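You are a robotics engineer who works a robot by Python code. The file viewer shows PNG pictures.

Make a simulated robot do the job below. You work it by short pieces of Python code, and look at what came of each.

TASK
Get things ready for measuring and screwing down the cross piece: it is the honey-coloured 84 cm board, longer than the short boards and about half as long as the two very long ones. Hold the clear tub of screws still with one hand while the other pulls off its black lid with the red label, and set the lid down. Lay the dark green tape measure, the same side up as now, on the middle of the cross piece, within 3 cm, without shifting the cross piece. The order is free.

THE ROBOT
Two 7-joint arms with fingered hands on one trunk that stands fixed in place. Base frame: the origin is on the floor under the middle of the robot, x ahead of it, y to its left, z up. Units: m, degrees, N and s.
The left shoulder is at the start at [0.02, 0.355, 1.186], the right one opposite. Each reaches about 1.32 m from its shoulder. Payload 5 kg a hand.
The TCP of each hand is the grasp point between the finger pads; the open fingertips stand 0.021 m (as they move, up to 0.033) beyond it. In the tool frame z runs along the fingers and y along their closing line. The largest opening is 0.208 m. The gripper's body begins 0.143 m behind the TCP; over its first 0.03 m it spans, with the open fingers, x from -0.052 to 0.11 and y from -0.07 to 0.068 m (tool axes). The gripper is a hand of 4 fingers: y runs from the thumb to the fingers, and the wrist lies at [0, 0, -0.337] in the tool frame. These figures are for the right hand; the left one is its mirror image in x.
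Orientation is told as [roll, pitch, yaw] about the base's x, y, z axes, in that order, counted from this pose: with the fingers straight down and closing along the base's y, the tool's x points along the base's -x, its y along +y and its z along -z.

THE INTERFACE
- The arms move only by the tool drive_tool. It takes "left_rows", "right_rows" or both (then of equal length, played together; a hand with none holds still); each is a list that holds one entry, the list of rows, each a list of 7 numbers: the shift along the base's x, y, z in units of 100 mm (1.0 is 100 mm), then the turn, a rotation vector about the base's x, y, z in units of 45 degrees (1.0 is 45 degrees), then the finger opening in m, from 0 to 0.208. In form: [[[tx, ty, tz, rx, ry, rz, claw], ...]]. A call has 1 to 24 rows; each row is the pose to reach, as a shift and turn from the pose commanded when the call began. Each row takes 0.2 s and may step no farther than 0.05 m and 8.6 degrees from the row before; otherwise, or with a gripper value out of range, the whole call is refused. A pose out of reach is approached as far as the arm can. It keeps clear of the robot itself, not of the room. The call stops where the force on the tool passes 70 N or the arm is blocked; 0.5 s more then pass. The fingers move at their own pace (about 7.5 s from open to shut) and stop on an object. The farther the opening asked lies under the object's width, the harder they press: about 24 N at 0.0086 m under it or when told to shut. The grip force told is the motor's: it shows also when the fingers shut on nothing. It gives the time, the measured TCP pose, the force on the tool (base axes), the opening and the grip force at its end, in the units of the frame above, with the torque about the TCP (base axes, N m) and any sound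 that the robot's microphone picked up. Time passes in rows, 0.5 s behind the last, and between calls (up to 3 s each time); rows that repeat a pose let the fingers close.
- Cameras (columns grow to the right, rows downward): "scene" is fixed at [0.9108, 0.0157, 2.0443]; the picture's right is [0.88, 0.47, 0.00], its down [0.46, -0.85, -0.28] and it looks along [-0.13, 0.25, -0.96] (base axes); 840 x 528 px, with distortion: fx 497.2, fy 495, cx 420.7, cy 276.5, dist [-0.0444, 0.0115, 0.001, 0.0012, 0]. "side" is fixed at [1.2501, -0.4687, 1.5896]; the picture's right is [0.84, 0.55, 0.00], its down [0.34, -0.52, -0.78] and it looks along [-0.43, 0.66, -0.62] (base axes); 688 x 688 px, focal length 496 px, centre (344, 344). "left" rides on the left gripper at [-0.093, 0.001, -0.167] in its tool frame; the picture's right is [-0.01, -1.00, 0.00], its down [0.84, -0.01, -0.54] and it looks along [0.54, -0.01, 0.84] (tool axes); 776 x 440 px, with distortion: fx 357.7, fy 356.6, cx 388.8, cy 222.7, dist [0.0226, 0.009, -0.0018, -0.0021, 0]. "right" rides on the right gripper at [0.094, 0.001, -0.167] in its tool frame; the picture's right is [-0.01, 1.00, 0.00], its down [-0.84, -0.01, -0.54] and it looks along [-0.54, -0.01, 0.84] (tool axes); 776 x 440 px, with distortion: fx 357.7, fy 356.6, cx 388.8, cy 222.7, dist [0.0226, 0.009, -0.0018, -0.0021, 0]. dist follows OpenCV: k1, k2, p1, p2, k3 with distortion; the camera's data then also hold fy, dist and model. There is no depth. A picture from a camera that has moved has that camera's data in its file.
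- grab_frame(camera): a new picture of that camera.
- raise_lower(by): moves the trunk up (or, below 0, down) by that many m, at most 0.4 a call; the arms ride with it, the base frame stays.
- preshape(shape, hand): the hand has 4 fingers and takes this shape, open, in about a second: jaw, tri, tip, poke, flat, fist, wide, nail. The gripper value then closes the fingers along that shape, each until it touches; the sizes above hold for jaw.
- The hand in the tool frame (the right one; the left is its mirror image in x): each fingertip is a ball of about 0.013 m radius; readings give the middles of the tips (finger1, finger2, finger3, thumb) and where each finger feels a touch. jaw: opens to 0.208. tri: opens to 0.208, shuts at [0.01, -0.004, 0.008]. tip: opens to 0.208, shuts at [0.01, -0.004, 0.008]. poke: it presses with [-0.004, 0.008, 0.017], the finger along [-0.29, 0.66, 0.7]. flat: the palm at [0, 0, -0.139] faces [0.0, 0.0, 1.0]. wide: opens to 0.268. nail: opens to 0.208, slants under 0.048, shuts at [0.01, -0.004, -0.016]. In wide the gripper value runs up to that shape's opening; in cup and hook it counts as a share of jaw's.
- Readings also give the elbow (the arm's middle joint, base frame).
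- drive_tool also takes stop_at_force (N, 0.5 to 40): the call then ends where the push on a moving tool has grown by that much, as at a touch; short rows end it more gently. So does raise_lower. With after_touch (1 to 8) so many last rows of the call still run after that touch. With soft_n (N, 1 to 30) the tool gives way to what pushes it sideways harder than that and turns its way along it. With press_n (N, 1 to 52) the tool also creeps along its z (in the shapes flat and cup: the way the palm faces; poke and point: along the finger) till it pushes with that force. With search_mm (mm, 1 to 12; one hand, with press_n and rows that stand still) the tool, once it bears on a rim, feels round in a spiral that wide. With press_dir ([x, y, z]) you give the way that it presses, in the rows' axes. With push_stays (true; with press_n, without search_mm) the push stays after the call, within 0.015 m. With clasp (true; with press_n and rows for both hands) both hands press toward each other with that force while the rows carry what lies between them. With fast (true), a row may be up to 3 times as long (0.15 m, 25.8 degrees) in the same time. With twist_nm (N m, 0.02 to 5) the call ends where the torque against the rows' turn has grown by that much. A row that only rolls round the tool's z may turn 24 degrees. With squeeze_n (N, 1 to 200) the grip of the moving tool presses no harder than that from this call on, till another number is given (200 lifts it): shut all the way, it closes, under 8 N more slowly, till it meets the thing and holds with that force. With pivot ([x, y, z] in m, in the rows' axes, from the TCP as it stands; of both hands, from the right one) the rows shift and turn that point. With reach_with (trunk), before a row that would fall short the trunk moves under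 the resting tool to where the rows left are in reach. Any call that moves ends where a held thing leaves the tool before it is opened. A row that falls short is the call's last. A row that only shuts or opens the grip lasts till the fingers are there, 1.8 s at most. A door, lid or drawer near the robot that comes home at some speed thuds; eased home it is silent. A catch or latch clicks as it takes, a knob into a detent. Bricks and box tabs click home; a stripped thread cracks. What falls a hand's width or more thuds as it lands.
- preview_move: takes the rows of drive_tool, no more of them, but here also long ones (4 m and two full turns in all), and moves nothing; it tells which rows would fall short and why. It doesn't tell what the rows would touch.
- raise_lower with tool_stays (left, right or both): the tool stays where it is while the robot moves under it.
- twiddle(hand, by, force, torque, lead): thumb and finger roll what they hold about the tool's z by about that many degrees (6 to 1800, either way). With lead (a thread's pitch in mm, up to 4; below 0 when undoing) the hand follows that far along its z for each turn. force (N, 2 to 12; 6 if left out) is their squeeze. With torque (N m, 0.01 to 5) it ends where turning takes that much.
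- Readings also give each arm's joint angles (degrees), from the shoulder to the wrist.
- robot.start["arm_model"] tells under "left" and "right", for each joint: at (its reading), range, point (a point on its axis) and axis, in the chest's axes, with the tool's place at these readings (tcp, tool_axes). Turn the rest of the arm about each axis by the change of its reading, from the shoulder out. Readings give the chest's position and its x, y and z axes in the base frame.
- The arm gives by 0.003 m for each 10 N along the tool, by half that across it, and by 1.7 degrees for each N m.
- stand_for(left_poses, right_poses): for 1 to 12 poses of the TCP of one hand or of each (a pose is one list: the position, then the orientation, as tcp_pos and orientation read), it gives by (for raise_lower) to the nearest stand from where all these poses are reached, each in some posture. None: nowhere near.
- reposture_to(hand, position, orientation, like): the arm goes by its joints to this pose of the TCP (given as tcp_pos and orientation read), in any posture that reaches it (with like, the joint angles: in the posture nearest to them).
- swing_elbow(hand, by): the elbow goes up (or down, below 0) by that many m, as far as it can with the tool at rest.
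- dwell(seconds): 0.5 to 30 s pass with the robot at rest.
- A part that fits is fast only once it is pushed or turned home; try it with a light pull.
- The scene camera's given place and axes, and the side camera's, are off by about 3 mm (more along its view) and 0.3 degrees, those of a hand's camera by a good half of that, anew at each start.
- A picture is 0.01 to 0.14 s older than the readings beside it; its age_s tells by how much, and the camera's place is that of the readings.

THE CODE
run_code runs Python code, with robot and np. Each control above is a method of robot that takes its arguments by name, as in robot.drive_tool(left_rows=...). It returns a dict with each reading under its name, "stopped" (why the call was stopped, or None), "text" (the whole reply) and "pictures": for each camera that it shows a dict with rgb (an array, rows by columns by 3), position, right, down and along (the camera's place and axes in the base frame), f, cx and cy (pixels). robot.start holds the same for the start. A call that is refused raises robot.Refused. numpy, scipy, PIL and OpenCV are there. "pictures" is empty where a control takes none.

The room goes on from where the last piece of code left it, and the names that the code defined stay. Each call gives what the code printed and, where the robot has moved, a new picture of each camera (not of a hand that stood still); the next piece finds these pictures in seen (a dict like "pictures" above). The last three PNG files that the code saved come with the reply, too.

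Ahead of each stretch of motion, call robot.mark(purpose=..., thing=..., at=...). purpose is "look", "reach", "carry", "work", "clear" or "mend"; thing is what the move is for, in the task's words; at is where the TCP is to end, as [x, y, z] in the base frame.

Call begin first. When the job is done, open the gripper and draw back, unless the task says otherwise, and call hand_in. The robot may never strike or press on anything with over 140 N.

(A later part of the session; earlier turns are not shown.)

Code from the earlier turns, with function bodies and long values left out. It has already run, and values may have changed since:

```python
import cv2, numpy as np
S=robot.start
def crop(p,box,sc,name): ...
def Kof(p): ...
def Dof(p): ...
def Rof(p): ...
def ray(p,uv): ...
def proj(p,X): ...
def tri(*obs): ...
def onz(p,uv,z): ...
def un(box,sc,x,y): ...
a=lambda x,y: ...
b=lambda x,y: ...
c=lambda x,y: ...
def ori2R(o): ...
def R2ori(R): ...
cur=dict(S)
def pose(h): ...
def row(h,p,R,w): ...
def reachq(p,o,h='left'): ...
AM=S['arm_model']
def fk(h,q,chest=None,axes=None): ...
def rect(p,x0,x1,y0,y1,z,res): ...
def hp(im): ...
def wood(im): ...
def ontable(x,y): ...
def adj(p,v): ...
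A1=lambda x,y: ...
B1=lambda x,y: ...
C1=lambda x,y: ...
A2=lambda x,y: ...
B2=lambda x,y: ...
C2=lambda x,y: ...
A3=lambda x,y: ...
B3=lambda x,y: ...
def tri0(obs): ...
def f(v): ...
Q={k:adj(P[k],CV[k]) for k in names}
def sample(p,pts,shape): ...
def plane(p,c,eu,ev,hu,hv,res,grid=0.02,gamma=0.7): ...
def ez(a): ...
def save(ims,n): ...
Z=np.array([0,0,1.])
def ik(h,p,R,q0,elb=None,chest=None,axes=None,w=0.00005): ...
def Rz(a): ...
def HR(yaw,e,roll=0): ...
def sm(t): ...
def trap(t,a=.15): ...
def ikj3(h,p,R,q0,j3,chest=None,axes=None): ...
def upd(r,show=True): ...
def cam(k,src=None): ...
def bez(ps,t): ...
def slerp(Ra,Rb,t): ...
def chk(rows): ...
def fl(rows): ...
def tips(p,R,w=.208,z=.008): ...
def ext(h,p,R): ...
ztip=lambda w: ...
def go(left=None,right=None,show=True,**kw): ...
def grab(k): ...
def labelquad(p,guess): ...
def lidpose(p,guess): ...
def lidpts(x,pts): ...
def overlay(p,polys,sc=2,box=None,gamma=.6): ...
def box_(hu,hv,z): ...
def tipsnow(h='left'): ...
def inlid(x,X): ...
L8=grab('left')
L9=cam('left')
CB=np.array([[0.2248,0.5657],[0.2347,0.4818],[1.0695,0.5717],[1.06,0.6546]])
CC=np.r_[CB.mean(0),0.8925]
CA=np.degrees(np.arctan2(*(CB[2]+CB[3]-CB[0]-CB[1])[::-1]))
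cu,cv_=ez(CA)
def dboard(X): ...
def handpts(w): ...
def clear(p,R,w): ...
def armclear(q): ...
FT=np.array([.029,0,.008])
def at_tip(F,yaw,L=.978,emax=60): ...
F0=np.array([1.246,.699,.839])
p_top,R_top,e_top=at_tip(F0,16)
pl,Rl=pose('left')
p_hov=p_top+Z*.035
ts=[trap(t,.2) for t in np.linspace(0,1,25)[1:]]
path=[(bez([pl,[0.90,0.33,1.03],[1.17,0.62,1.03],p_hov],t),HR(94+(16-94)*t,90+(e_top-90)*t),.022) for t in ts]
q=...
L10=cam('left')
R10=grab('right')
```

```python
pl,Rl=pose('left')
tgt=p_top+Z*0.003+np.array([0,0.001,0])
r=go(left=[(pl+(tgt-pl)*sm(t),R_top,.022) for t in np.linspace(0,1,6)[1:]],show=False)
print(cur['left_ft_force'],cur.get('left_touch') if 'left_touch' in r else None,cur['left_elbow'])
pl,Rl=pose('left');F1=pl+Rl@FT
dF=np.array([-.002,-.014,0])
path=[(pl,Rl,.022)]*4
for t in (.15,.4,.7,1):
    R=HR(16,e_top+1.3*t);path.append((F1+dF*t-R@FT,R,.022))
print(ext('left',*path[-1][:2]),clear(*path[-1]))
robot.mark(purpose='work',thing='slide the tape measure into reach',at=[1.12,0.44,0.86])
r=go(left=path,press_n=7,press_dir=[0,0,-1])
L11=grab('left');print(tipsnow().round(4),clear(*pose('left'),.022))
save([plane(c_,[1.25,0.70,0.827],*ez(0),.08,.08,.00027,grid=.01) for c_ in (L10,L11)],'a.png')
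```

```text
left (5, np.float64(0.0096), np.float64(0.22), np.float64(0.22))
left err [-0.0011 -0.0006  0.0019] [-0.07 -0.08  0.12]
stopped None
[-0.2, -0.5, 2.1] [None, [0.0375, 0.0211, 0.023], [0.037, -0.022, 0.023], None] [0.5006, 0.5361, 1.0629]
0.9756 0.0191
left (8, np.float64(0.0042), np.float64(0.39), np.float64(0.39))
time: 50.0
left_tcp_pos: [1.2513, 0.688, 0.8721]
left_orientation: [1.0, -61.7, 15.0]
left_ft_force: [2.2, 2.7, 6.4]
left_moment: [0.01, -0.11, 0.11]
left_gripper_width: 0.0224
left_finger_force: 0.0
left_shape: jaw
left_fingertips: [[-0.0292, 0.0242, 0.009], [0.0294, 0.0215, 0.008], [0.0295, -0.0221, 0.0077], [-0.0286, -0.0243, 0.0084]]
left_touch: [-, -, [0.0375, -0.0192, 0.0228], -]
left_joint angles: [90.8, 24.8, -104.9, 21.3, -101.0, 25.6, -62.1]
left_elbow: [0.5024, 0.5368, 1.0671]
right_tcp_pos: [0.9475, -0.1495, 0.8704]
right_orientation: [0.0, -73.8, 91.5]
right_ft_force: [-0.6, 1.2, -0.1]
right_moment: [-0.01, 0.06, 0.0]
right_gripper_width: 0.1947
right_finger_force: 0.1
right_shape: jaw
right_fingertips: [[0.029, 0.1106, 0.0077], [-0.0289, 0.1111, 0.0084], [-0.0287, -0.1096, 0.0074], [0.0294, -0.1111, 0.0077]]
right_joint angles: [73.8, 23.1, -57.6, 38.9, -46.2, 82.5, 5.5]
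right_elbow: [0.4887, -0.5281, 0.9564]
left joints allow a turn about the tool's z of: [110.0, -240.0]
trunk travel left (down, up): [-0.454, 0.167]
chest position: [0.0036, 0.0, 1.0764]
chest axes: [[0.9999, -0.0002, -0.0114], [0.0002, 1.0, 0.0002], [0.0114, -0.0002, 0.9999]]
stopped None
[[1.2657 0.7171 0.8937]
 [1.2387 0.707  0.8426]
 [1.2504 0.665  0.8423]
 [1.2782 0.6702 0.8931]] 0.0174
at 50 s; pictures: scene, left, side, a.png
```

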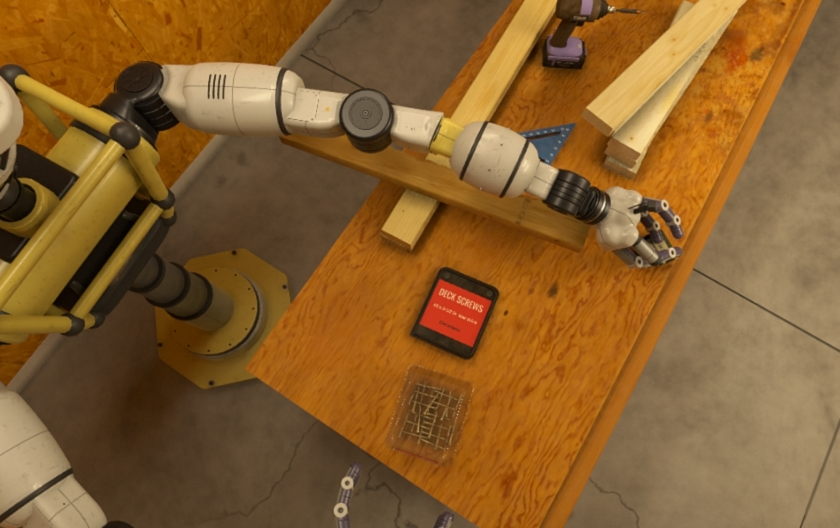

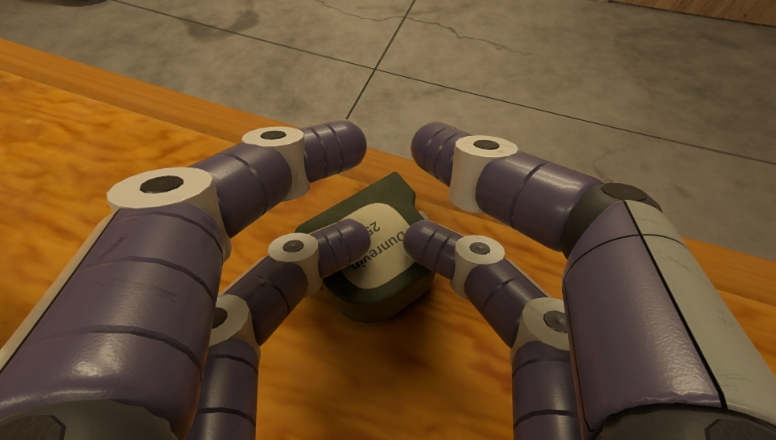

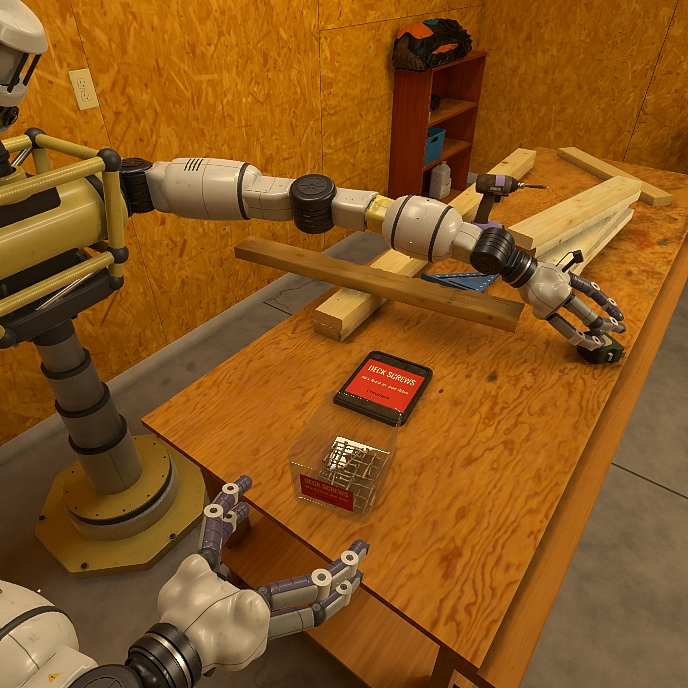

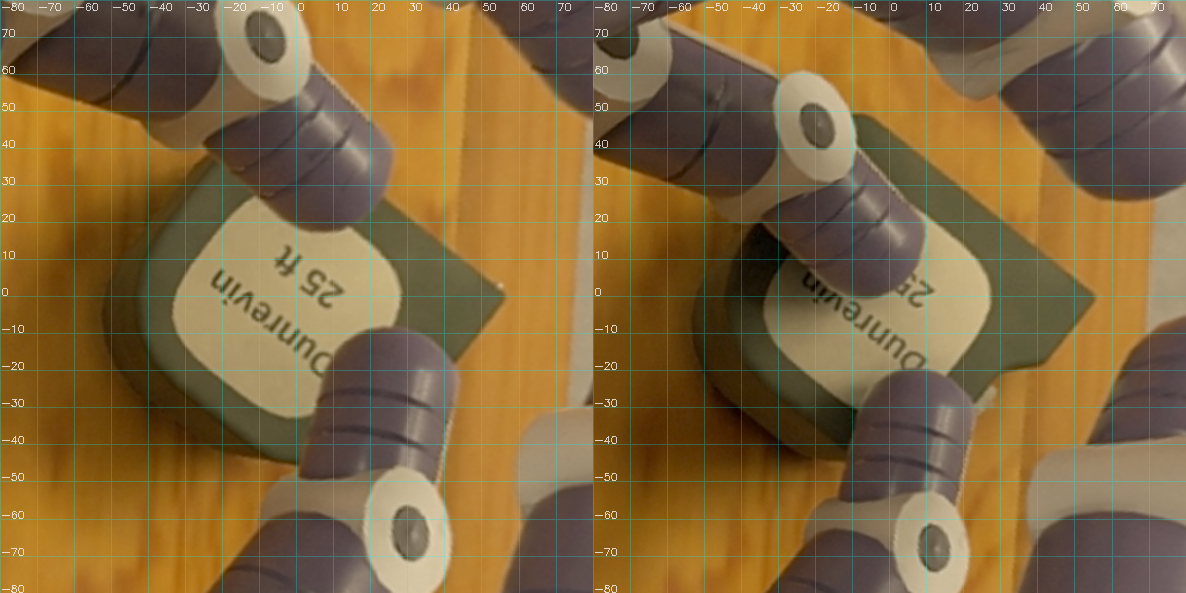

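```python
from scipy.optimize import minimize
p_,R_=pose('left')
def tool_on_x(c_,uv,x,pp,RRr):
    o,d=ray(c_,uv);o=RRr.T@(o-pp);d=RRr.T@d;return (o+d*(x-o[0])/d[0]).round(4)
print('w .022',tool_on_x(L11,(161,185),-.0415,p_,R_),tool_on_x(L11,(273,135),-.040,p_,R_))
pS,RS=np.array(S['left_tcp_pos']),ori2R(S['left_orientation'])
print('w .208',tool_on_x(Q['left'],(40,202),-.0415,pS,RS),tool_on_x(Q['left'],(102,140),-.040,pS,RS))
p8,R8=np.array([0.9091,0.0585,0.9509]),ori2R([-3.7,-0.2,98.0])
print('w .158',tool_on_x(L8,(138,138),-.040,p8,R8),tool_on_x(L8,(34,200),-.0415,p8,R8))
save([plane(R10,np.array([1.2505,0.6998,0.9037])-0.13*R_top[:,2],R_top[:,2],-R_top[:,0],.24,.12,.0004,grid=.02)],'a.png')
p1,R1=np.array([0.8859,0.1595,1.1087]),ori2R([0,0,101.3])
save([plane(Q['side'],pS-0.16*RS[:,2],RS[:,2],-RS[:,0],.24,.12,.0004,grid=.02)],'b.png')
```

```text
w .022 [-0.0415  0.0725 -0.0643] [-0.04    0.0525 -0.0114]
w .208 [-0.0415  0.0982 -0.0751] [-0.04    0.1173 -0.0215]
w .158 [-0.04    0.1051 -0.0201] [-0.0415  0.1002 -0.0759]
at 50 s; pictures: a.png, b.png
```

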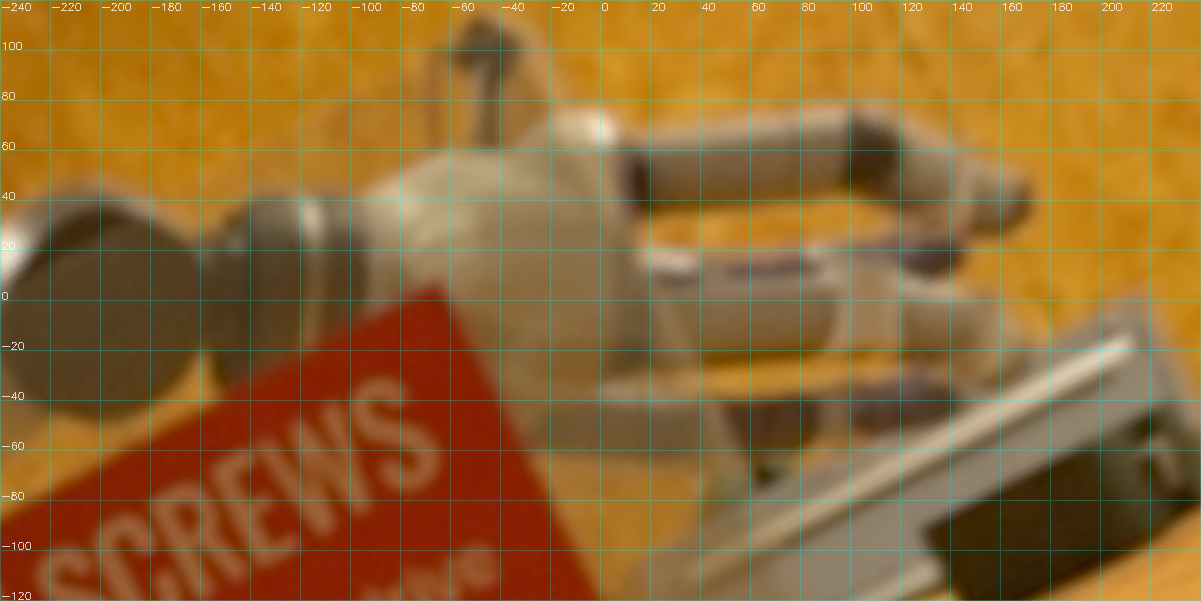

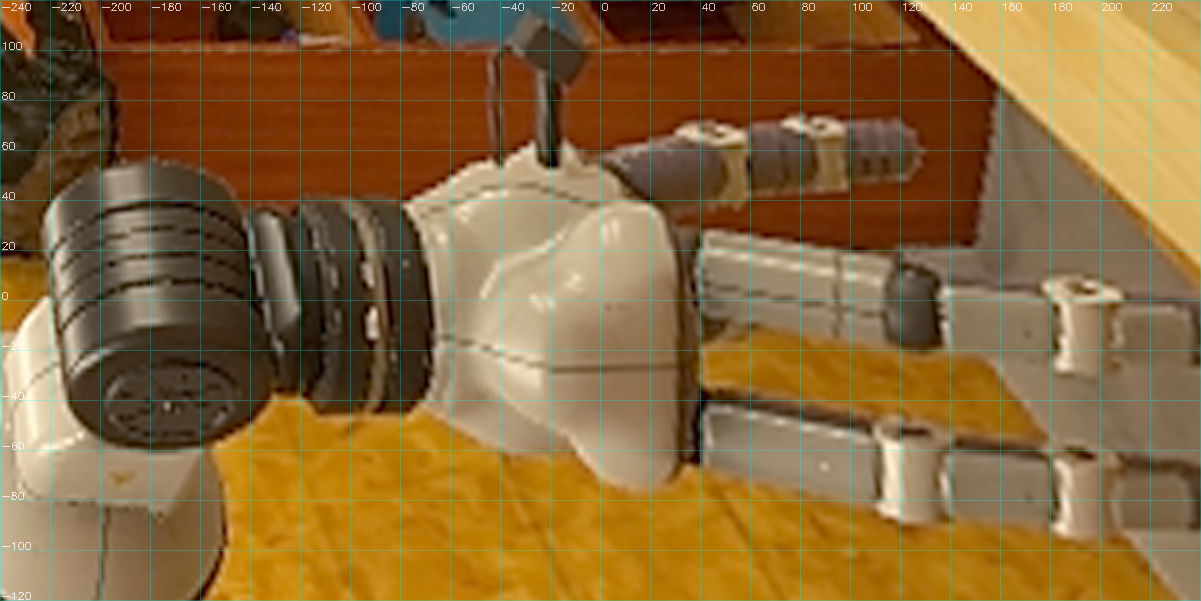

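```python
WS=[.022,.10,.158,.208]
J2=np.array([[.070,-.068],[.090,-.076],[.096,-.079],[.095,-.0786]]);J3=np.array([[.050,-.0155],[.0815,-.0205],[.101,-.0245],[.112,-.026]])
def chain(w): return np.array([[.05,-.15],[np.interp(w,WS,J2[:,0]),np.interp(w,WS,J2[:,1])],[np.interp(w,WS,J3[:,0]),np.interp(w,WS,J3[:,1])],[w/2+.013,.008]])
BOX=handpts(.1)[:9*36+5]
body=[]
for a_ in np.radians(np.arange(0,360,10)):
    for z,rr in ((-.139,.05),(-.155,.053),(-.17,.056),(-.185,.056),(-.2,.056),(-.221,.05)): body.append([rr*np.cos(a_),rr*np.sin(a_),z,0])
for sx in (1,0,-1):
    for sy in (1,-1):
        for z,k in ((-.157,1),(-.17,.95),(-.185,.8)): body.append([sx*.033*k,sy*.051*k,z,.023])
REAL=np.vstack([body,BOX[-5:]])
def fingerpts(w,sx,sy,n=7):
    ch=chain(w);o=[]
    for (a_,b_),(r1,r2) in zip(zip(ch,ch[1:]),((.017,.016),(.016,.0145),(.0135,.013))):
        for t in np.linspace(0,1,n): y,z=a_+(b_-a_)*t;o.append([sx*.029,sy*y,z,r1+(r2-r1)*t])
    return np.array(o)
def handpts(w,B=None): return np.vstack([BOX if B is None else B]+[fingerpts(w,sx,sy) for sx in(1,-1) for sy in(1,-1)])
def clear(p,R,w,B=None):
    h=handpts(w,B);return round(float((dboard(p+h[:,:3]@R.T)-h[:,3]).min()),4)
def f2(w): return np.array([.029,w/2+.013,.008])
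def solve_e(T,yaw,roll,w,L=.980,dsh=np.zeros(3),emax=55):
    best=None
    for e in np.arange(emax,-5,-.25):
        R=HR(yaw,e,roll);p=T-R@f2(w)
        if ext('left',p-dsh,R)<=L: return p,R,e
    return None
print(HR(0,20,30)[:,1])
T=np.array([1.250,0.768,0.818])
for dsh in (np.zeros(3),np.array([.004,0,-.06])):
  for w in (.208,.17,.13):
    for roll in (-20,-35,-50,-65,-80):
        res=[]
        for yaw in range(-10,24,2):
            s=solve_e(T,yaw,roll,w,dsh=dsh)
            if s: res.append((clear(s[0],s[1],w,REAL),clear(s[0],s[1],w),yaw,s[2],s[1]))
        if not res: print(w,roll,None);continue
        b_=max(res,key=lambda x:x[0]);ch=chain(w);d=b_[4]@np.r_[0,ch[3]-ch[2]];d/=np.linalg.norm(d)
        print(dsh[2],w,roll,b_[:4],'fence az',np.degrees(np.arctan2(d[1],d[0])).round(0),'el',np.degrees(np.arcsin(-d[2])).round(0))
```

```text
[0.17101007 0.8660254  0.46984631]
0.0 0.208 -20 (0.0097, 0.0078, -2, np.float64(20.0)) fence az 7.0 el 23.0
0.0 0.208 -35 (0.0217, 0.0215, -6, np.float64(13.0)) fence az 1.0 el 18.0
0.0 0.208 -50 (0.0361, 0.0355, -6, np.float64(5.25)) fence az -1.0 el 12.0
0.0 0.208 -65 (0.0506, 0.0502, -2, np.float64(1.75)) fence az 2.0 el 9.0
0.0 0.208 -80 (0.0607, 0.0607, 2, np.float64(-1.25)) fence az 3.0 el 7.0
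0.0 0.17 -20 (0.0061, -0.004, 8, np.float64(18.0)) fence az -1.0 el 14.0
0.0 0.17 -35 (0.0167, 0.0134, -4, np.float64(11.0)) fence az -12.0 el 5.0
0.0 0.17 -50 (0.0305, 0.029, -2, np.float64(6.5)) fence az -8.0 el -1.0
0.0 0.17 -65 (0.0439, 0.0427, 0, np.float64(0.75)) fence az -4.0 el -8.0
0.0 0.17 -80 (0.048, 0.048, 4, np.float64(-1.0)) fence az 2.0 el -11.0
0.0 0.13 -20 (0.0024, -0.0036, 6, np.float64(17.25)) fence az -17.0 el 8.0
0.0 0.13 -35 (0.0131, 0.0072, 0, np.float64(10.75)) fence az -19.0 el -3.0
0.0 0.13 -50 (0.0262, 0.0216, 2, np.float64(7.5)) fence az -13.0 el -11.0
0.0 0.13 -65 (0.0333, 0.0333, 4, np.float64(4.25)) fence az -6.0 el -17.0
0.0 0.13 -80 (0.0327, 0.0327, 8, np.float64(5.0)) fence az 4.0 el -19.0
-0.06 0.208 -20 (0.0166, 0.0065, 8, np.float64(21.0)) fence az 17.0 el 24.0
-0.06 0.208 -35 (0.0293, 0.0281, -8, np.float64(14.75)) fence az -1.0 el 19.0
-0.06 0.208 -50 (0.0454, 0.0437, -10, np.float64(5.0)) fence az -5.0 el 11.0
-0.06 0.208 -65 (0.062, 0.0594, -8, np.float64(-4.25)) fence az -4.0 el 3.0
-0.06 0.208 -80 (0.076, 0.0747, -2, np.float64(-1.5)) fence az -1.0 el 7.0
-0.06 0.17 -20 (0.013, 0.001, 12, np.float64(19.75)) fence az 2.0 el 16.0
-0.06 0.17 -35 (0.0269, 0.0228, -6, np.float64(13.75)) fence az -14.0 el 8.0
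-0.06 0.17 -50 (0.0432, 0.0395, -6, np.float64(7.25)) fence az -12.0 el -0.0
-0.06 0.17 -65 (0.0572, 0.056, -4, np.float64(1.75)) fence az -8.0 el -7.0
-0.06 0.17 -80 (0.0696, 0.0695, 0, np.float64(0.5)) fence az -2.0 el -9.0
-0.06 0.13 -20 (0.0118, 0.0051, 0, np.float64(19.25)) fence az -23.0 el 10.0
-0.06 0.13 -35 (0.0257, 0.0186, -2, np.float64(14.25)) fence az -21.0 el -0.0
-0.06 0.13 -50 (0.0396, 0.0347, -2, np.float64(9.25)) fence az -17.0 el -9.0
-0.06 0.13 -65 (0.0541, 0.0504, -2, np.float64(2.0)) fence az -12.0 el -20.0
-0.06 0.13 -80 (0.0636, 0.0636, 2, np.float64(3.0)) fence az -2.0 el -21.0
at 50 s; pictures: none, as the robot has not moved
```

```python
# tape outline in its own frame: a along base from corner1 to nose, b = outward base normal
TA0=-38.3;TC0=np.array([1.2505,0.701])
out_w=np.array([(-7,51),(56,0),(42,-18),(29,-23),(16,-40),(8,-44.5),(-1,-45.5),(-10,-43),(-18,-38),(-34,-25),(-40,-17),(-43.5,-7),(-43.5,3),(-40,13),(-33,23),(-12,50)])/1000+[1.25,.70]
def R2(a): a=np.radians(a);return np.array([[np.cos(a),-np.sin(a)],[np.sin(a),np.cos(a)]])
OUT=(out_w-TC0)@R2(TA0)
M_=cv2.moments((OUT*1000).astype(np.float32));print('centroid',M_['m10']/M_['m00'],M_['m01']/M_['m00'],OUT.min(0),OUT.max(0))
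E0=OUT;E1=np.roll(OUT,-1,0);ED=E1-E0
def simulate(path,c,a,mu,rho=.03,sub=.0002):
    c=np.array(c,float);log=[];prev=None;tang=None
    def pts(p,R,w):
        h=np.vstack([fingerpts(w,sx,sy,12)[12:] for sx in(1,-1) for sy in(1,-1)]);return p+h[:,:3]@R.T,h[:,3]
    PP=[pts(*x) for x in path]
    tang=np.zeros(len(PP[0][0]))
    for (A,rr),(B,_) in zip(PP,PP[1:]):
        low=np.minimum(A[:,2],B[:,2])-rr<.828
        n=max(1,int(np.linalg.norm((B-A)[low],axis=1).max()/sub)) if low.any() else 1
        for k in range(1,n+1):
            X=A+(B-A)*k/n;dX=((B-A)/n)[:,:2];re=np.sqrt(np.clip(rr**2-np.clip(X[:,2]-.826,0,None)**2,0,None))
            for it in range(12):
                l=(X[:,:2]-c)@R2(a);t=np.clip(((l[:,None]-E0)*ED).sum(2)/(ED**2).sum(1),0,1);q=E0+t[...,None]*ED
                d=np.linalg.norm(l[:,None]-q,axis=2);j=d.argmin(1);i_=np.arange(len(l));q=q[i_,j];d=d[i_,j]
                pen=np.clip(re-d,0,None);nn=((q-l)/d[:,None])@R2(a).T;tt=np.stack([-nn[:,1],nn[:,0]],1);rq=q@R2(a).T
                if it==0: tang+=(dX*tt).sum(1)
                tang=np.clip(tang,-mu*pen,mu*pen);F=pen[:,None]*nn+tang[:,None]*tt
                f=F.sum(0);m=(rq[:,0]*F[:,1]-rq[:,1]*F[:,0]).sum();mag=np.sqrt(f@f+(m/rho)**2)
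                if mag<.00105: break
                g=(1-.001/mag)*.3/max(1,(pen>0).sum());dc=g*f;da=g*m/rho**2
                c+=dc;a+=np.degrees(da);tang-=((dc+da*np.stack([-rq[:,1],rq[:,0]],1))*tt).sum(1)
        log.append((c.copy(),a))
    return log
def tp(T,yaw,e,roll,w): R=HR(yaw,e,roll);return (np.array(T)-R@f2(w),R,w)
def fence(R,w):
    ch=chain(w);d=R@np.r_[0,ch[3]-ch[2]];d/=np.linalg.norm(d);return int(np.degrees(np.arctan2(d[1],d[0]))),int(np.degrees(np.arcsin(-d[2])))
def keys(K,n):
    K=np.array(K,float);o=[K[0]]
    for a_,b_,m in zip(K,K[1:],n): o+=[a_+(b_-a_)*t for t in np.linspace(0,1,m+1)[1:]]
    return [tp(k[:3],*k[3:]) for k in o]
def report(path,c=TC0,a=TA0,mus=(.4,.7,1.1)):
    logs=[simulate(path,c,a,mu) for mu in mus]
    for i,(p,R,w) in enumerate(path):
        print((p+R@f2(w)).round(3),ext('left',p,R),clear(p,R,w,REAL),clear(p,R,w),fence(R,w),[(*lg[i-1][0].round(3).tolist(),round(lg[i-1][1])) for lg in logs] if i else '')
K=[(1.252,.770,.817,2,8,-48,.14),(1.251,.715,.817,0,14,-48,.14),(1.274,.708,.817,0,8,-48,.14),(1.268,.63,.817,-5,13,-48,.14),(1.245,.54,.816,-10,20,-42,.13),(1.215,.45,.814,-10,25,-35,.13)]
report(keys(K,[3,1,3,3,3]))
```

```text
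centroid 0.6863626632665284 -1.134119788974868 [-0.04017888 -0.04207219] [0.04434402 0.03459048]
[1.252 0.77  0.817] 0.981 0.0238 0.0213 (-11, -7) 
[1.252 0.752 0.817] 0.9777 0.0141 0.0149 (-12, -5) [(1.252, 0.691, -37), (1.252, 0.691, -37), (1.252, 0.691, -37)]
[1.251 0.733 0.817] 0.9752 0.0068 0.0084 (-13, -3) [(1.254, 0.674, -33), (1.254, 0.673, -33), (1.254, 0.673, -33)]
[1.251 0.715 0.817] 0.9735 0.0055 0.0024 (-13, -1) [(1.256, 0.659, -24), (1.258, 0.656, -29), (1.258, 0.656, -29)]
[1.274 0.708 0.817] 0.9824 -0.0078 -0.0109 (-13, -7) [(1.257, 0.656, -24), (1.259, 0.654, -30), (1.261, 0.651, -36)]
[1.272 0.682 0.817] 0.9769 -0.0059 -0.0153 (-15, -6) [(1.264, 0.636, -12), (1.264, 0.632, -21), (1.265, 0.627, -29)]
[1.27  0.656 0.817] 0.9722 -0.0 -0.0179 (-17, -4) [(1.262, 0.61, -11), (1.268, 0.609, -12), (1.271, 0.605, -19)]
[1.268 0.63  0.817] 0.9683 -0.0025 -0.0151 (-18, -2) [(1.26, 0.584, -12), (1.269, 0.583, -8), (1.275, 0.581, -10)]
[1.26  0.6   0.817] 0.9593 -0.0094 -0.018 (-21, 0) [(1.254, 0.554, -8), (1.268, 0.554, 3), (1.278, 0.555, 7)]
[1.253 0.57  0.816] 0.9513 -0.0119 -0.0151 (-24, 1) [(1.25, 0.524, -3), (1.269, 0.527, 18), (1.281, 0.533, 28)]
[1.245 0.54  0.816] 0.9442 0.0039 -0.0017 (-27, 3) [(1.246, 0.494, 3), (1.272, 0.502, 38), (1.284, 0.515, 54)]
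[1.235 0.51  0.815] 0.9317 0.0254 0.0219 (-28, 5) [(1.243, 0.464, 15), (1.275, 0.487, 56), (1.286, 0.508, 66)]
[1.225 0.48  0.815] 0.9205 0.0529 0.0496 (-29, 7) [(1.243, 0.437, 28), (1.277, 0.482, 66), (1.286, 0.508, 69)]
[1.215 0.45  0.814] 0.9106 0.0796 0.0782 (-29, 10) [(1.247, 0.417, 42), (1.278, 0.481, 68), (1.286, 0.508, 69)]
at 50 s; pictures: none, as the robot has not moved
```

```python
def best(T,w,dsh,L=.980,rolls=(-30,-45,-60,-75,-90),yaws=range(-12,22,3)):
    res=[]
    for roll in rolls:
        rr=[]
        for yaw in yaws:
            s=solve_e(np.array(T),yaw,roll,w,L,dsh,emax=40)
            if s: rr.append((clear(s[0],s[1],w,REAL),clear(s[0],s[1],w),yaw,float(s[2]),roll,fence(s[1],w)))
        if rr: res.append(max(rr))
    return res
for dsh in (np.zeros(3),np.array([.005,0,-.07])):
  for T in ([1.251,.73,.818],[1.251,.69,.818],[1.255,.64,.818],[1.255,.58,.818]):
    for w in (.208,.17):
        print(dsh[2],T,w,best(T,w,dsh,rolls=(-30,-50,-70,-85)))
```

```text
0.0 [1.251, 0.73, 0.818] 0.208 [(0.0194, 0.0128, -6, 20.0, -30, (1, 24)), (0.0285, 0.0226, -6, 12.5, -50, (0, 18)), (0.0382, 0.0363, -6, 1.5, -70, (-3, 9)), (0.0431, 0.0399, 0, 3.0, -85, (0, 11))]
0.0 [1.251, 0.73, 0.818] 0.17 [(0.0138, 0.007, 0, 20.0, -30, (-8, 14)), (0.0216, 0.0145, 0, 14.75, -50, (-6, 7)), (0.0321, 0.0259, 0, 8.75, -70, (-3, 0)), (0.0409, 0.0392, 0, 0.5, -85, (0, -9))]
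0.0 [1.251, 0.69, 0.818] 0.208 [(0.0255, 0.0061, 6, 23.25, -30, (14, 27)), (0.0328, 0.0079, 15, 18.0, -50, (20, 24)), (0.0396, 0.0185, 21, 16.25, -70, (24, 24)), (0.0403, 0.0316, 21, 17.5, -85, (21, 25))]
0.0 [1.251, 0.69, 0.818] 0.17 [(0.0184, -0.0021, 9, 23.0, -30, (0, 17)), (0.0231, 0.0013, 12, 20.0, -50, (5, 12)), (0.0284, 0.0069, 21, 18.0, -70, (17, 8)), (0.0285, 0.0155, 15, 18.75, -85, (14, 9))]
0.0 [1.255, 0.64, 0.818] 0.208 [(0.0442, 0.0334, 21, 15.0, -30, (28, 19)), (0.043, 0.0305, 21, 16.25, -50, (26, 22)), (0.045, 0.0346, 21, 18.0, -70, (24, 25)), (0.0458, 0.0379, 15, 19.75, -85, (15, 28))]
0.0 [1.255, 0.64, 0.818] 0.17 [(0.0317, 0.0182, 21, 17.5, -30, (12, 12)), (0.0305, 0.0179, 21, 18.25, -50, (14, 10)), (0.034, 0.0226, 21, 19.75, -70, (17, 10)), (0.0336, 0.0252, 15, 21.5, -85, (14, 11))]
0.0 [1.255, 0.58, 0.818] 0.208 [(0.0847, 0.0807, 21, 16.5, -30, (28, 20)), (0.0714, 0.0673, 18, 20.25, -50, (24, 26)), (0.06, 0.0548, 18, 21.25, -70, (21, 29)), (0.0524, 0.0474, 12, 22.75, -85, (12, 31))]
0.0 [1.255, 0.58, 0.818] 0.17 [(0.0701, 0.0669, 21, 19.25, -30, (12, 14)), (0.0582, 0.0538, 21, 20.5, -50, (14, 12)), (0.0477, 0.0424, 18, 23.25, -70, (14, 14)), (0.04, 0.0358, 15, 24.75, -85, (14, 15))]
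-0.07 [1.251, 0.73, 0.818] 0.208 [(0.0258, 0.0039, 9, 21.5, -30, (17, 25)), (0.0346, 0.03, -9, 13.25, -50, (-3, 19)), (0.0481, 0.0464, -9, 3.0, -70, (-6, 10)), (0.0604, 0.0575, -6, -2.25, -85, (-5, 6))]
-0.07 [1.251, 0.73, 0.818] 0.17 [(0.0201, 0.0143, -3, 21.75, -30, (-11, 16)), (0.0289, 0.023, -3, 16.0, -50, (-9, 8)), (0.0429, 0.0424, -9, -0.75, -70, (-12, -9)), (0.0535, 0.0496, -3, 3.75, -85, (-3, -5))]
-0.07 [1.251, 0.69, 0.818] 0.208 [(0.0299, 0.0113, 6, 24.75, -30, (14, 28)), (0.0372, 0.0133, 15, 19.5, -50, (20, 25)), (0.0442, 0.0242, 21, 17.75, -70, (24, 25)), (0.045, 0.0362, 18, 19.0, -85, (18, 27))]
-0.07 [1.251, 0.69, 0.818] 0.17 [(0.0235, 0.0016, 9, 24.5, -30, (0, 19)), (0.0285, 0.0049, 15, 21.0, -50, (8, 13)), (0.0335, 0.0125, 21, 19.5, -70, (17, 10)), (0.0338, 0.0218, 15, 20.5, -85, (14, 10))]
-0.07 [1.255, 0.64, 0.818] 0.208 [(0.0493, 0.0381, 21, 18.0, -30, (28, 22)), (0.0474, 0.0365, 21, 18.25, -50, (26, 24)), (0.0488, 0.0391, 21, 19.25, -70, (24, 27)), (0.0492, 0.0415, 15, 20.75, -85, (15, 29))]
-0.07 [1.255, 0.64, 0.818] 0.17 [(0.036, 0.025, 21, 20.25, -30, (12, 15)), (0.0357, 0.0247, 21, 20.25, -50, (14, 12)), (0.0383, 0.0272, 21, 21.25, -70, (17, 12)), (0.0379, 0.0273, 12, 22.5, -85, (11, 12))]
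-0.07 [1.255, 0.58, 0.818] 0.208 [(0.0887, 0.0857, 21, 19.25, -30, (28, 23)), (0.0748, 0.0708, 21, 19.75, -50, (26, 26)), (0.0631, 0.058, 18, 22.25, -70, (21, 30)), (0.0549, 0.0499, 12, 23.5, -85, (12, 31))]
-0.07 [1.255, 0.58, 0.818] 0.17 [(0.0739, 0.0705, 21, 21.75, -30, (12, 16)), (0.0625, 0.0577, 21, 22.0, -50, (14, 14)), (0.0505, 0.0457, 18, 24.25, -70, (14, 15)), (0.0431, 0.0379, 12, 25.5, -85, (11, 15))]
at 50 s; pictures: none, as the robot has not moved
```

```python
def autoe(K,L=.979,emax=40):
    o=[]
    for k in K:
        s=solve_e(np.array(k[:3]),k[3],k[5],k[6],L,emax=k[4]);o.append((*k[:4],s[2] if s else np.nan,*k[5:]))
    print([round(float(k[4]),1) for k in o]);return o
K=autoe([(1.244,.773,.818,12,30,-70,.19),(1.247,.755,.818,13,30,-70,.19),(1.262,.715,.818,14,30,-70,.19),(1.268,.67,.818,15,30,-70,.19),(1.265,.61,.817,14,30,-70,.19),(1.25,.55,.814,6,24,-70,.18),(1.22,.49,.808,-8,26,-70,.17),(1.18,.44,.805,-20,28,-70,.17),(1.13,.39,.805,-30,28,-70,.17)],L=.980)
sw=keys(K,[1,2,2,2,2,2,2,2]);report(sw)
```

```text
[11.8, 13.2, 12.5, 14.5, 19.2, 24.0, 26.0, 28.0, 28.0]
[1.244 0.773 0.818] 0.9795 0.0437 0.0323 (11, 11) 
[1.247 0.755 0.818] 0.9798 0.0316 0.0143 (12, 13) [(1.252, 0.691, -38), (1.252, 0.691, -38), (1.252, 0.691, -38)]
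[1.255 0.735 0.818] 0.9793 0.0227 -0.0013 (13, 12) [(1.258, 0.671, -41), (1.258, 0.671, -41), (1.258, 0.671, -41)]
[1.262 0.715 0.818] 0.9795 0.0235 -0.0028 (13, 12) [(1.262, 0.65, -44), (1.262, 0.65, -44), (1.262, 0.65, -44)]
[1.265 0.692 0.818] 0.9792 0.0276 0.001 (14, 13) [(1.266, 0.628, -44), (1.266, 0.628, -44), (1.266, 0.628, -44)]
[1.268 0.67  0.818] 0.9798 0.0318 0.0048 (14, 14) [(1.269, 0.605, -43), (1.269, 0.605, -43), (1.269, 0.605, -43)]
[1.266 0.64  0.817] 0.9792 0.0359 0.0176 (14, 16) [(1.273, 0.576, -37), (1.273, 0.576, -37), (1.273, 0.576, -37)]
[1.265 0.61  0.817] 0.9799 0.0441 0.0313 (13, 19) [(1.278, 0.548, -29), (1.278, 0.548, -29), (1.278, 0.548, -29)]
[1.257 0.58  0.815] 0.9741 0.0433 0.037 (9, 19) [(1.284, 0.525, -12), (1.284, 0.525, -12), (1.284, 0.525, -12)]
[1.25  0.55  0.814] 0.9702 0.0464 0.0427 (4, 19) [(1.289, 0.509, 11), (1.29, 0.509, 10), (1.29, 0.509, 10)]
[1.235 0.52  0.811] 0.9569 0.0432 0.0388 (-3, 18) [(1.289, 0.5, 35), (1.288, 0.5, 35), (1.287, 0.5, 37)]
[1.22  0.49  0.808] 0.9476 0.0398 0.0388 (-11, 16) [(1.29, 0.498, 40), (1.289, 0.498, 43), (1.287, 0.497, 46)]
[1.2   0.465 0.806] 0.9367 0.041 0.0404 (-17, 17) [(1.29, 0.498, 40), (1.289, 0.498, 43), (1.287, 0.497, 46)]
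[1.18  0.44  0.805] 0.9282 0.0479 0.0451 (-23, 18) [(1.29, 0.498, 40), (1.289, 0.498, 43), (1.287, 0.497, 46)]
[1.155 0.415 0.805] 0.9108 0.0589 0.052 (-28, 18) [(1.29, 0.498, 40), (1.289, 0.498, 43), (1.287, 0.497, 46)]
[1.13  0.39  0.805] 0.8951 0.0723 0.0631 (-33, 18) [(1.29, 0.498, 40), (1.289, 0.498, 43), (1.287, 0.497, 46)]
at 50 s; pictures: none, as the robot has not moved
```

```python
def best2(T,azmax,dsh,L=.981,azmin=-90):
    res=[]
    for w in (.208,.18,.15):
        hb,hr=handpts(w),handpts(w,REAL)
        for roll in (-25,-40,-55,-70,-80,-90):
            for yaw in range(-15,22,3):
                es=np.arange(36,-6,-.5);Rs=np.array([HRc(yaw,e,roll) for e in es]);ps=np.array(T)-Rs@f2(w)
                ok=np.linalg.norm(ps-.337*Rs[:,:,2]-SH-dsh,axis=1)<=L
                if not ok.any(): continue
                i=ok.argmax();p,R=ps[i],Rs[i];fz=fence(R,w)
                if fz[0]>azmax or fz[0]<azmin: continue
                cr=(dboard(p+hr[:,:3]@R.T)-hr[:,3]).min();cb=(dboard(p+hb[:,:3]@R.T)-hb[:,3]).min()
                res.append((round(float(min(cr,cb+.012)),3),round(float(cr),3),round(float(cb),3),yaw,float(es[i]),roll,w,fz))
    return max(res) if res else None
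from functools import lru_cache
HRc=lru_cache(None)(HR)
SH=np.array(cur['chest position'])+np.array(cur['chest axes']).T@np.array(AM['left']['point'][1])
for dsh in (np.zeros(3),np.array([.005,0,-.07])):
  for T in ([1.25,.77],[1.245,.73],[1.235,.69],[1.27,.72],[1.28,.69],[1.285,.66],[1.28,.61],[1.27,.56]):
    print(dsh[2],T,best2(T+[.818],-5,dsh),best2(T+[.818],5,dsh),best2(T+[.818],20,dsh))
```

```text
0.0 [1.25, 0.77] (0.039, 0.039, 0.036, -3, 3.0, -55, 0.18, (-5, -1)) (0.061, 0.061, 0.061, 3, 1.0, -80, 0.208, (4, 9)) (0.062, 0.062, 0.062, 6, 0.5, -90, 0.208, (6, 8))
0.0 [1.245, 0.73] (0.042, 0.042, 0.041, -9, -1.5, -70, 0.208, (-6, 6)) (0.05, 0.05, 0.048, -6, -4.0, -80, 0.208, (-4, 4)) (0.05, 0.05, 0.048, -6, -4.0, -80, 0.208, (-4, 4))
0.0 [1.235, 0.69] (0.032, 0.032, 0.032, -9, 1.0, -90, 0.208, (-8, 9)) (0.032, 0.032, 0.032, -9, 1.0, -90, 0.208, (-8, 9)) (0.044, 0.044, 0.04, 18, 22.0, -90, 0.208, (18, 30))
0.0 [1.27, 0.72] (0.005, 0.005, -0.001, -3, 10.0, -40, 0.18, (-6, 6)) (0.018, 0.018, 0.013, 3, 1.5, -80, 0.208, (4, 9)) (0.019, 0.019, 0.013, 6, 1.5, -90, 0.208, (6, 9))
0.0 [1.28, 0.69] (0.004, 0.004, -0.008, -3, 15.0, -25, 0.18, (-7, 12)) (0.011, 0.012, -0.001, 9, 11.5, -40, 0.18, (5, 8)) (0.018, 0.027, 0.006, 18, 8.5, -80, 0.208, (19, 16))
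0.0 [1.285, 0.66] (0.008, 0.01, -0.004, -3, 16.5, -25, 0.18, (-7, 14)) (0.013, 0.014, 0.001, 9, 12.0, -40, 0.18, (5, 8)) (0.021, 0.033, 0.009, 15, 9.5, -80, 0.208, (16, 17))
0.0 [1.28, 0.61] (0.021, 0.03, 0.009, 9, 19.5, -25, 0.15, (-7, 11)) (0.039, 0.043, 0.027, 18, 12.0, -25, 0.15, (1, 4)) (0.053, 0.058, 0.041, 12, 16.0, -25, 0.208, (20, 19))
0.0 [1.27, 0.56] (0.065, 0.065, 0.057, 9, 25.0, -25, 0.15, (-7, 16)) (0.079, 0.079, 0.076, 21, 14.5, -25, 0.15, (4, 6)) (0.095, 0.095, 0.089, 12, 21.0, -25, 0.208, (20, 24))
-0.07 [1.25, 0.77] (0.065, 0.065, 0.062, -3, -0.5, -70, 0.15, (-9, -17)) (0.087, 0.087, 0.086, 0, -3.5, -90, 0.208, (0, 4)) (0.087, 0.087, 0.086, 0, -3.5, -90, 0.208, (0, 4))
-0.07 [1.245, 0.73] (0.065, 0.065, 0.064, -6, -2.0, -90, 0.208, (-5, 6)) (0.065, 0.065, 0.064, -6, -2.0, -90, 0.208, (-5, 6)) (0.065, 0.065, 0.064, -6, -2.0, -90, 0.208, (-5, 6))
-0.07 [1.235, 0.69] (0.042, 0.042, 0.041, -12, -3.0, -90, 0.15, (-12, -20)) (0.042, 0.042, 0.041, -12, -3.0, -90, 0.15, (-12, -20)) (0.048, 0.048, 0.04, 18, 22.5, -80, 0.208, (19, 30))
-0.07 [1.27, 0.72] (0.024, 0.024, 0.024, -6, -2.5, -70, 0.18, (-7, -7)) (0.044, 0.044, 0.035, 0, -0.5, -90, 0.208, (0, 7)) (0.044, 0.044, 0.035, 0, -0.5, -90, 0.208, (0, 7))
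-0.07 [1.28, 0.69] (0.011, 0.011, -0.0, -6, 7.5, -55, 0.18, (-8, 3)) (0.018, 0.021, 0.006, 0, 1.0, -90, 0.208, (0, 9)) (0.027, 0.04, 0.015, 18, 11.0, -80, 0.208, (19, 19))
-0.07 [1.285, 0.66] (0.013, 0.014, 0.001, 9, 18.0, -25, 0.15, (-7, 9)) (0.019, 0.022, 0.007, 15, 14.0, -55, 0.15, (4, 0)) (0.032, 0.044, 0.02, 18, 12.0, -80, 0.208, (19, 20))
-0.07 [1.28, 0.61] (0.025, 0.035, 0.013, 9, 22.0, -25, 0.15, (-7, 13)) (0.05, 0.054, 0.038, 21, 13.5, -25, 0.15, (4, 5)) (0.06, 0.064, 0.048, 21, 11.0, -25, 0.18, (16, 8))
-0.07 [1.27, 0.56] (0.067, 0.067, 0.059, 9, 26.5, -25, 0.15, (-8, 17)) (0.087, 0.087, 0.082, 21, 19.0, -25, 0.15, (4, 10)) (0.098, 0.098, 0.092, 12, 23.0, -25, 0.208, (20, 26))
at 50 s; pictures: none, as the robot has not moved
```

```python
K=autoe([(1.252,.769,.819,-2,30,-85,.208),(1.248,.761,.819,-4,30,-85,.208),(1.222,.724,.819,-7,30,-85,.208),(1.262,.722,.819,-3,30,-85,.208),(1.256,.69,.819,-2,30,-85,.208),(1.248,.65,.818,0,30,-85,.208),(1.238,.60,.816,0,30,-80,.208),(1.225,.55,.812,-3,20,-65,.2),(1.205,.49,.806,-8,22,-50,.18),(1.18,.44,.804,-15,22,-40,.16)],L=.9805)
sw=keys(K,[1,3,2,2,2,2,2,2,2]);report(sw)
```

```text
[nan, nan, 8.0, nan, 6.8, 16.5, 23.8, 20.0, 22.0, 22.0]
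Traceback (most recent call last):
  File "code43", line 3, in <module>
    sw=keys(K,[1,3,2,2,2,2,2,2,2]);report(sw)
                                   ~~~~~~^^^^
  File "code39", line 42, in report
    print((p+R@f2(w)).round(3),ext('left',p,R),clear(p,R,w,REAL),clear(p,R,w),fence(R,w),[(*lg[i-1][0].round(3).tolist(),round(lg[i-1][1])) for lg in logs] if i else '')
                                                                              ~~~~~^^^^^
  File "code39", line 34, in fence
    ch=chain(w);d=R@np.r_[0,ch[3]-ch[2]];d/=np.linalg.norm(d);return int(np.degrees(np.arctan2(d[1],d[0]))),int(np.degrees(np.arcsin(-d[2])))
                                                                     ~~~^^^^^^^^^^^^^^^^^^^^^^^^^^^^^^^^^^^
ValueError: cannot convert float NaN to integer
at 50 s; pictures: none, as the robot has not moved
```

```python
def armclear(q,chest=None):
    _,_,pts,ax=fk('left',q,chest);X=[]
    for s,rr in ((.1,.08),(.2,.082),(.3,.08),(.36,.07),(.42,.06)): X.append([*(pts[1]-ax[2]*s),rr])
    u=np.cross(ax[3],[1,0,0]);u/=np.linalg.norm(u);v_=np.cross(ax[3],u)
    for a_ in np.radians(np.arange(0,360,30)):
        for s in (1,-1): X.append([*(pts[3]+s*.062*ax[3]+.06*(u*np.cos(a_)+v_*np.sin(a_))),0])
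    for s,rr in ((.07,.055),(.14,.075),(.2,.078),(.26,.073),(.33,.055),(.4,.055)): X.append([*(pts[5]+ax[4]*s),rr])
    X=np.array(X);return round(float((dboard(X[:,:3])-X[:,3]).min()),3)
def report(path,c=TC0,a=TA0,mus=(.4,.7,1.1),dsh=np.zeros(3)):
    logs=[simulate(path,c,a,mu) for mu in mus];q=np.array(cur['left_joint angles']);ch=np.array(cur['chest position'])+dsh
    for i,(p,R,w) in enumerate(path):
        q[3]=max(q[3],25);q,_,el=ikj3('left',p,R,q,-103,ch)
        print((p+R@f2(w)).round(3),ext('left',p-dsh,R),clear(p,R,w,REAL),clear(p,R,w),armclear(q,ch),q[3:].round(),fence(R,w),[(*lg[i-1][0].round(3).tolist(),round(lg[i-1][1])) for lg in logs] if i else '')
def autoe(K,L=.98,dsh=np.zeros(3)):
    o=[]
    for k in K:
        s=solve_e(np.array(k[:3]),k[3],k[5],k[6],L,dsh,emax=k[4]);o.append((*k[:4],s[2] if s else 0,*k[5:]))
    print([round(float(k[4]),1) for k in o]);return o
KK=[(1.251,.769,.819,6,30,-85,.208),(1.247,.761,.819,4,30,-85,.208),(1.221,.724,.819,-3,30,-85,.208),(1.258,.724,.819,2,30,-85,.208),(1.254,.69,.819,2,30,-85,.208),(1.248,.65,.818,2,30,-85,.208),(1.242,.60,.816,2,30,-80,.208),(1.232,.55,.812,0,20,-65,.2),(1.215,.49,.806,-5,22,-50,.18),(1.195,.44,.804,-10,22,-40,.16)]
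for dsh in (np.zeros(3),np.array([.003,0,-.05])):
    sw=keys(autoe(KK,.9805,dsh),[1,2,1,2,2,2,2,2,2]);report(sw,mus=(.45,1.),dsh=dsh)
```

```text
[2.5, 4.2, 13.5, 4.2, 11.5, 17.8, 23.2, 20.0, 22.0, 22.0]
[1.251 0.769 0.819] 0.9802 0.0575 0.0575 0.044 [  17. -129.  -12.   47.] (6, 10) 
[1.247 0.761 0.819] 0.9805 0.0617 0.0581 0.052 [  17. -146.  -13.   63.] (4, 12) [(1.25, 0.698, -36), (1.25, 0.698, -36)]
[1.234 0.742 0.819] 0.9787 0.0554 0.0526 0.073 [  19. -174.  -14.   90.] (1, 17) [(1.25, 0.684, -21), (1.25, 0.684, -21)]
[1.221 0.724 0.819] 0.98 0.0489 0.0445 0.086 [  18. -192.  -20.  106.] (-2, 21) [(1.25, 0.674, -4), (1.25, 0.675, -4)]
[1.258 0.724 0.819] 0.9805 0.0353 0.0279 0.04 [  17. -146.  -13.   64.] (2, 12) [(1.251, 0.672, -2), (1.258, 0.668, -11)]
[1.256 0.707 0.819] 0.9793 0.0258 0.0123 0.049 [  19. -169.  -10.   85.] (2, 16) [(1.253, 0.66, 7), (1.263, 0.657, -1)]
[1.254 0.69  0.819] 0.9801 0.0241 0.0077 0.059 [  17. -196.  -11.  113.] (2, 19) [(1.252, 0.643, 8), (1.267, 0.645, 9)]
[1.251 0.67  0.818] 0.9795 0.0277 0.0167 0.069 [  18. -218.  -12.  134.] (2, 22) [(1.25, 0.623, 10), (1.27, 0.628, 19)]
[1.248 0.65  0.818] 0.9805 0.0343 0.0254 0.079 [  17. -230.  -15.  146.] (2, 26) [(1.248, 0.603, 12), (1.273, 0.611, 31)]
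[1.245 0.625 0.817] 0.9791 0.0387 0.0309 0.092 [  19. -243.  -17.  157.] (3, 28) [(1.247, 0.578, 15), (1.278, 0.593, 48)]
[1.242 0.6   0.816] 0.9795 0.0431 0.0366 0.103 [  18. -250.  -21.  161.] (3, 31) [(1.246, 0.553, 18), (1.283, 0.578, 67)]
[1.237 0.575 0.814] 0.9595 0.0319 0.0306 0.096 [  34. -277.  -18.  182.] (3, 27) [(1.245, 0.528, 24), (1.285, 0.574, 75)]
[1.232 0.55  0.812] 0.9403 0.0305 0.0287 0.087 [  43. -298.  -17.  196.] (2, 24) [(1.246, 0.505, 30), (1.286, 0.573, 77)]
[1.224 0.52  0.809] 0.927 0.0402 0.0379 0.083 [  48. -302.  -19.  192.] (-2, 20) [(1.25, 0.482, 40), (1.286, 0.573, 77)]
[1.215 0.49  0.806] 0.914 0.0538 0.0535 0.079 [  52. -304.  -20.  187.] (-8, 18) [(1.256, 0.467, 54), (1.286, 0.573, 77)]
[1.205 0.465 0.805] 0.8985 0.0677 0.0663 0.075 [  57. -308.  -20.  186.] (-14, 14) [(1.258, 0.464, 61), (1.286, 0.573, 77)]
[1.195 0.44  0.804] 0.8839 0.0829 0.082 0.071 [  61. -312.  -20.  184.] (-21, 12) [(1.259, 0.463, 63), (1.286, 0.573, 77)]
[6.2, 7.5, 15.0, 7.5, 13.2, 18.5, 24.0, 20.0, 22.0, 22.0]
[1.251 0.769 0.819] 0.98 0.0664 0.0592 0.041 [ 18.   5.   9. -88.] (6, 14) 
[1.247 0.761 0.819] 0.9804 0.0644 0.0589 0.045 [ 17.  -2.  12. -81.] (4, 15) [(1.25, 0.698, -36), (1.25, 0.698, -36)]
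[1.234 0.742 0.819] 0.9792 0.058 0.053 0.057 [ 19. -17.  16. -67.] (1, 19) [(1.25, 0.684, -21), (1.25, 0.684, -21)]
[1.221 0.724 0.819] 0.9801 0.0509 0.0453 0.062 [ 18. -24.  22. -61.] (-2, 23) [(1.25, 0.674, -4), (1.25, 0.675, -4)]
[1.258 0.724 0.819] 0.9804 0.0396 0.0289 0.043 [ 17.  -2.  12. -82.] (2, 15) [(1.25, 0.673, -2), (1.257, 0.669, -9)]
[1.256 0.707 0.819] 0.9797 0.0314 0.0127 0.05 [ 18. -21.  12. -63.] (2, 18) [(1.253, 0.66, 6), (1.262, 0.659, 1)]
[1.254 0.69  0.819] 0.9803 0.0294 0.0137 0.057 [ 17. -36.  14. -48.] (2, 21) [(1.252, 0.643, 8), (1.265, 0.645, 10)]
[1.251 0.67  0.818] 0.9794 0.0318 0.0211 0.064 [ 18. -49.  16. -35.] (2, 24) [(1.25, 0.623, 10), (1.267, 0.626, 18)]
[1.248 0.65  0.818] 0.9797 0.0368 0.028 0.068 [ 18. -57.  19. -27.] (2, 26) [(1.249, 0.603, 12), (1.269, 0.609, 29)]
[1.245 0.625 0.817] 0.9793 0.0412 0.0334 0.071 [ 19. -66.  21. -21.] (3, 29) [(1.247, 0.578, 15), (1.274, 0.589, 44)]
[1.242 0.6   0.816] 0.9805 0.0455 0.039 0.075 [ 17. -70.  25. -19.] (3, 32) [(1.246, 0.553, 18), (1.279, 0.571, 62)]
[1.237 0.575 0.814] 0.9582 0.033 0.0316 0.074 [ 34. -95.  21.  -0.] (3, 28) [(1.246, 0.528, 24), (1.282, 0.564, 73)]
[1.232 0.55  0.812] 0.9366 0.0305 0.0287 0.074 [  44. -114.   20.   12.] (2, 24) [(1.247, 0.505, 31), (1.283, 0.562, 77)]
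[1.224 0.52  0.809] 0.923 0.0402 0.0379 0.074 [  49. -117.   21.    8.] (-2, 20) [(1.251, 0.483, 42), (1.283, 0.562, 77)]
[1.215 0.49  0.806] 0.9096 0.0538 0.0535 0.072 [  53. -120.   22.    3.] (-8, 18) [(1.257, 0.469, 55), (1.283, 0.562, 77)]
[1.205 0.465 0.805] 0.8937 0.0677 0.0663 0.067 [  58. -123.   22.    1.] (-14, 14) [(1.259, 0.466, 62), (1.283, 0.562, 77)]
[1.195 0.44  0.804] 0.8785 0.0829 0.082 0.063 [  62. -126.   22.   -1.] (-21, 12) [(1.259, 0.466, 63), (1.283, 0.562, 77)]
at 50 s; pictures: none, as the robot has not moved
```

```python
pl,Rl=pose('left');F1=pl+Rl@FT
e1=np.degrees(np.arcsin(-Rl[2,2]));dF=np.array([-.013,0.001,0])
R_end=at_tip(F1+dF,16)[1]@Rz(-.3);print(e1,at_tip(F1+dF,16)[2])
path=[]
for t in (0,0,0,.12,.35,.62,.87,1):
    R=slerp(Rl@Rz(-.5),R_end,t);path.append((F1+dF*t-R@FT,R,.022))
print(ext('left',*path[-1][:2]),clear(*path[-1]),clear(*path[-1],REAL))
r=go(left=path,press_n=20,press_dir=[0,0,-1])
L12=grab('left');print(tipsnow().round(4),clear(*pose('left'),.022))
save([plane(c_,[1.25,0.70,0.827],*ez(0),.08,.08,.00027,grid=.01) for c_ in (L11,L12)],'a.png')
```

```text
28.295301408119506 32.555944323539734
0.978 0.0244 0.0257
left (8, np.float64(0.003), np.float64(1.15), np.float64(1.15))
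time: 52.1
left_tcp_pos: [1.2427, 0.6892, 0.8734]
left_orientation: [-1.2, -58.4, 17.0]
left_ft_force: [8.1, 0.8, 22.2]
left_moment: [0.07, -0.3, -0.16]
left_gripper_width: 0.0224
left_finger_force: 0.0
left_shape: jaw
left_fingertips: [[-0.0292, 0.0242, 0.009], [0.0296, 0.0243, 0.0084], [0.0292, -0.0266, 0.0086], [-0.0286, -0.0243, 0.0084]]
left_touch: [-, [0.0369, 0.0215, 0.0231], [0.0367, -0.0256, 0.0236], -]
left_joint angles: [90.9, 24.1, -101.6, 18.9, -96.2, 29.7, -69.0]
left_elbow: [0.5055, 0.5299, 1.0708]
right_tcp_pos: [0.9482, -0.1499, 0.8703]
right_orientation: [-0.1, -73.9, 91.9]
right_ft_force: [0.0, 1.1, 0.1]
right_moment: [-0.04, 0.0, 0.01]
right_gripper_width: 0.1947
right_finger_force: 0.1
right_shape: jaw
right_fingertips: [[0.029, 0.1106, 0.0077], [-0.0289, 0.1111, 0.0084], [-0.0287, -0.1096, 0.0074], [0.0294, -0.1111, 0.0077]]
right_joint angles: [73.9, 23.1, -57.6, 38.7, -46.2, 82.6, 5.4]
right_elbow: [0.4895, -0.5257, 0.9557]
left joints allow a turn about the tool's z of: [100.0, -240.0]
trunk travel left (down, up): [-0.454, 0.167]
chest position: [0.0012, 0.0001, 1.0757]
chest axes: [[0.9999, 0.0, -0.0102], [0.0, 1.0, 0.0008], [0.0102, -0.0008, 0.9999]]
stopped None
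[[1.2581 0.719  0.8933]
 [1.2281 0.7099 0.8435]
 [1.2424 0.6611 0.8443]
 [1.2706 0.6721 0.8936]] 0.0241
at 52 s; pictures: scene, left, side, a.png
```

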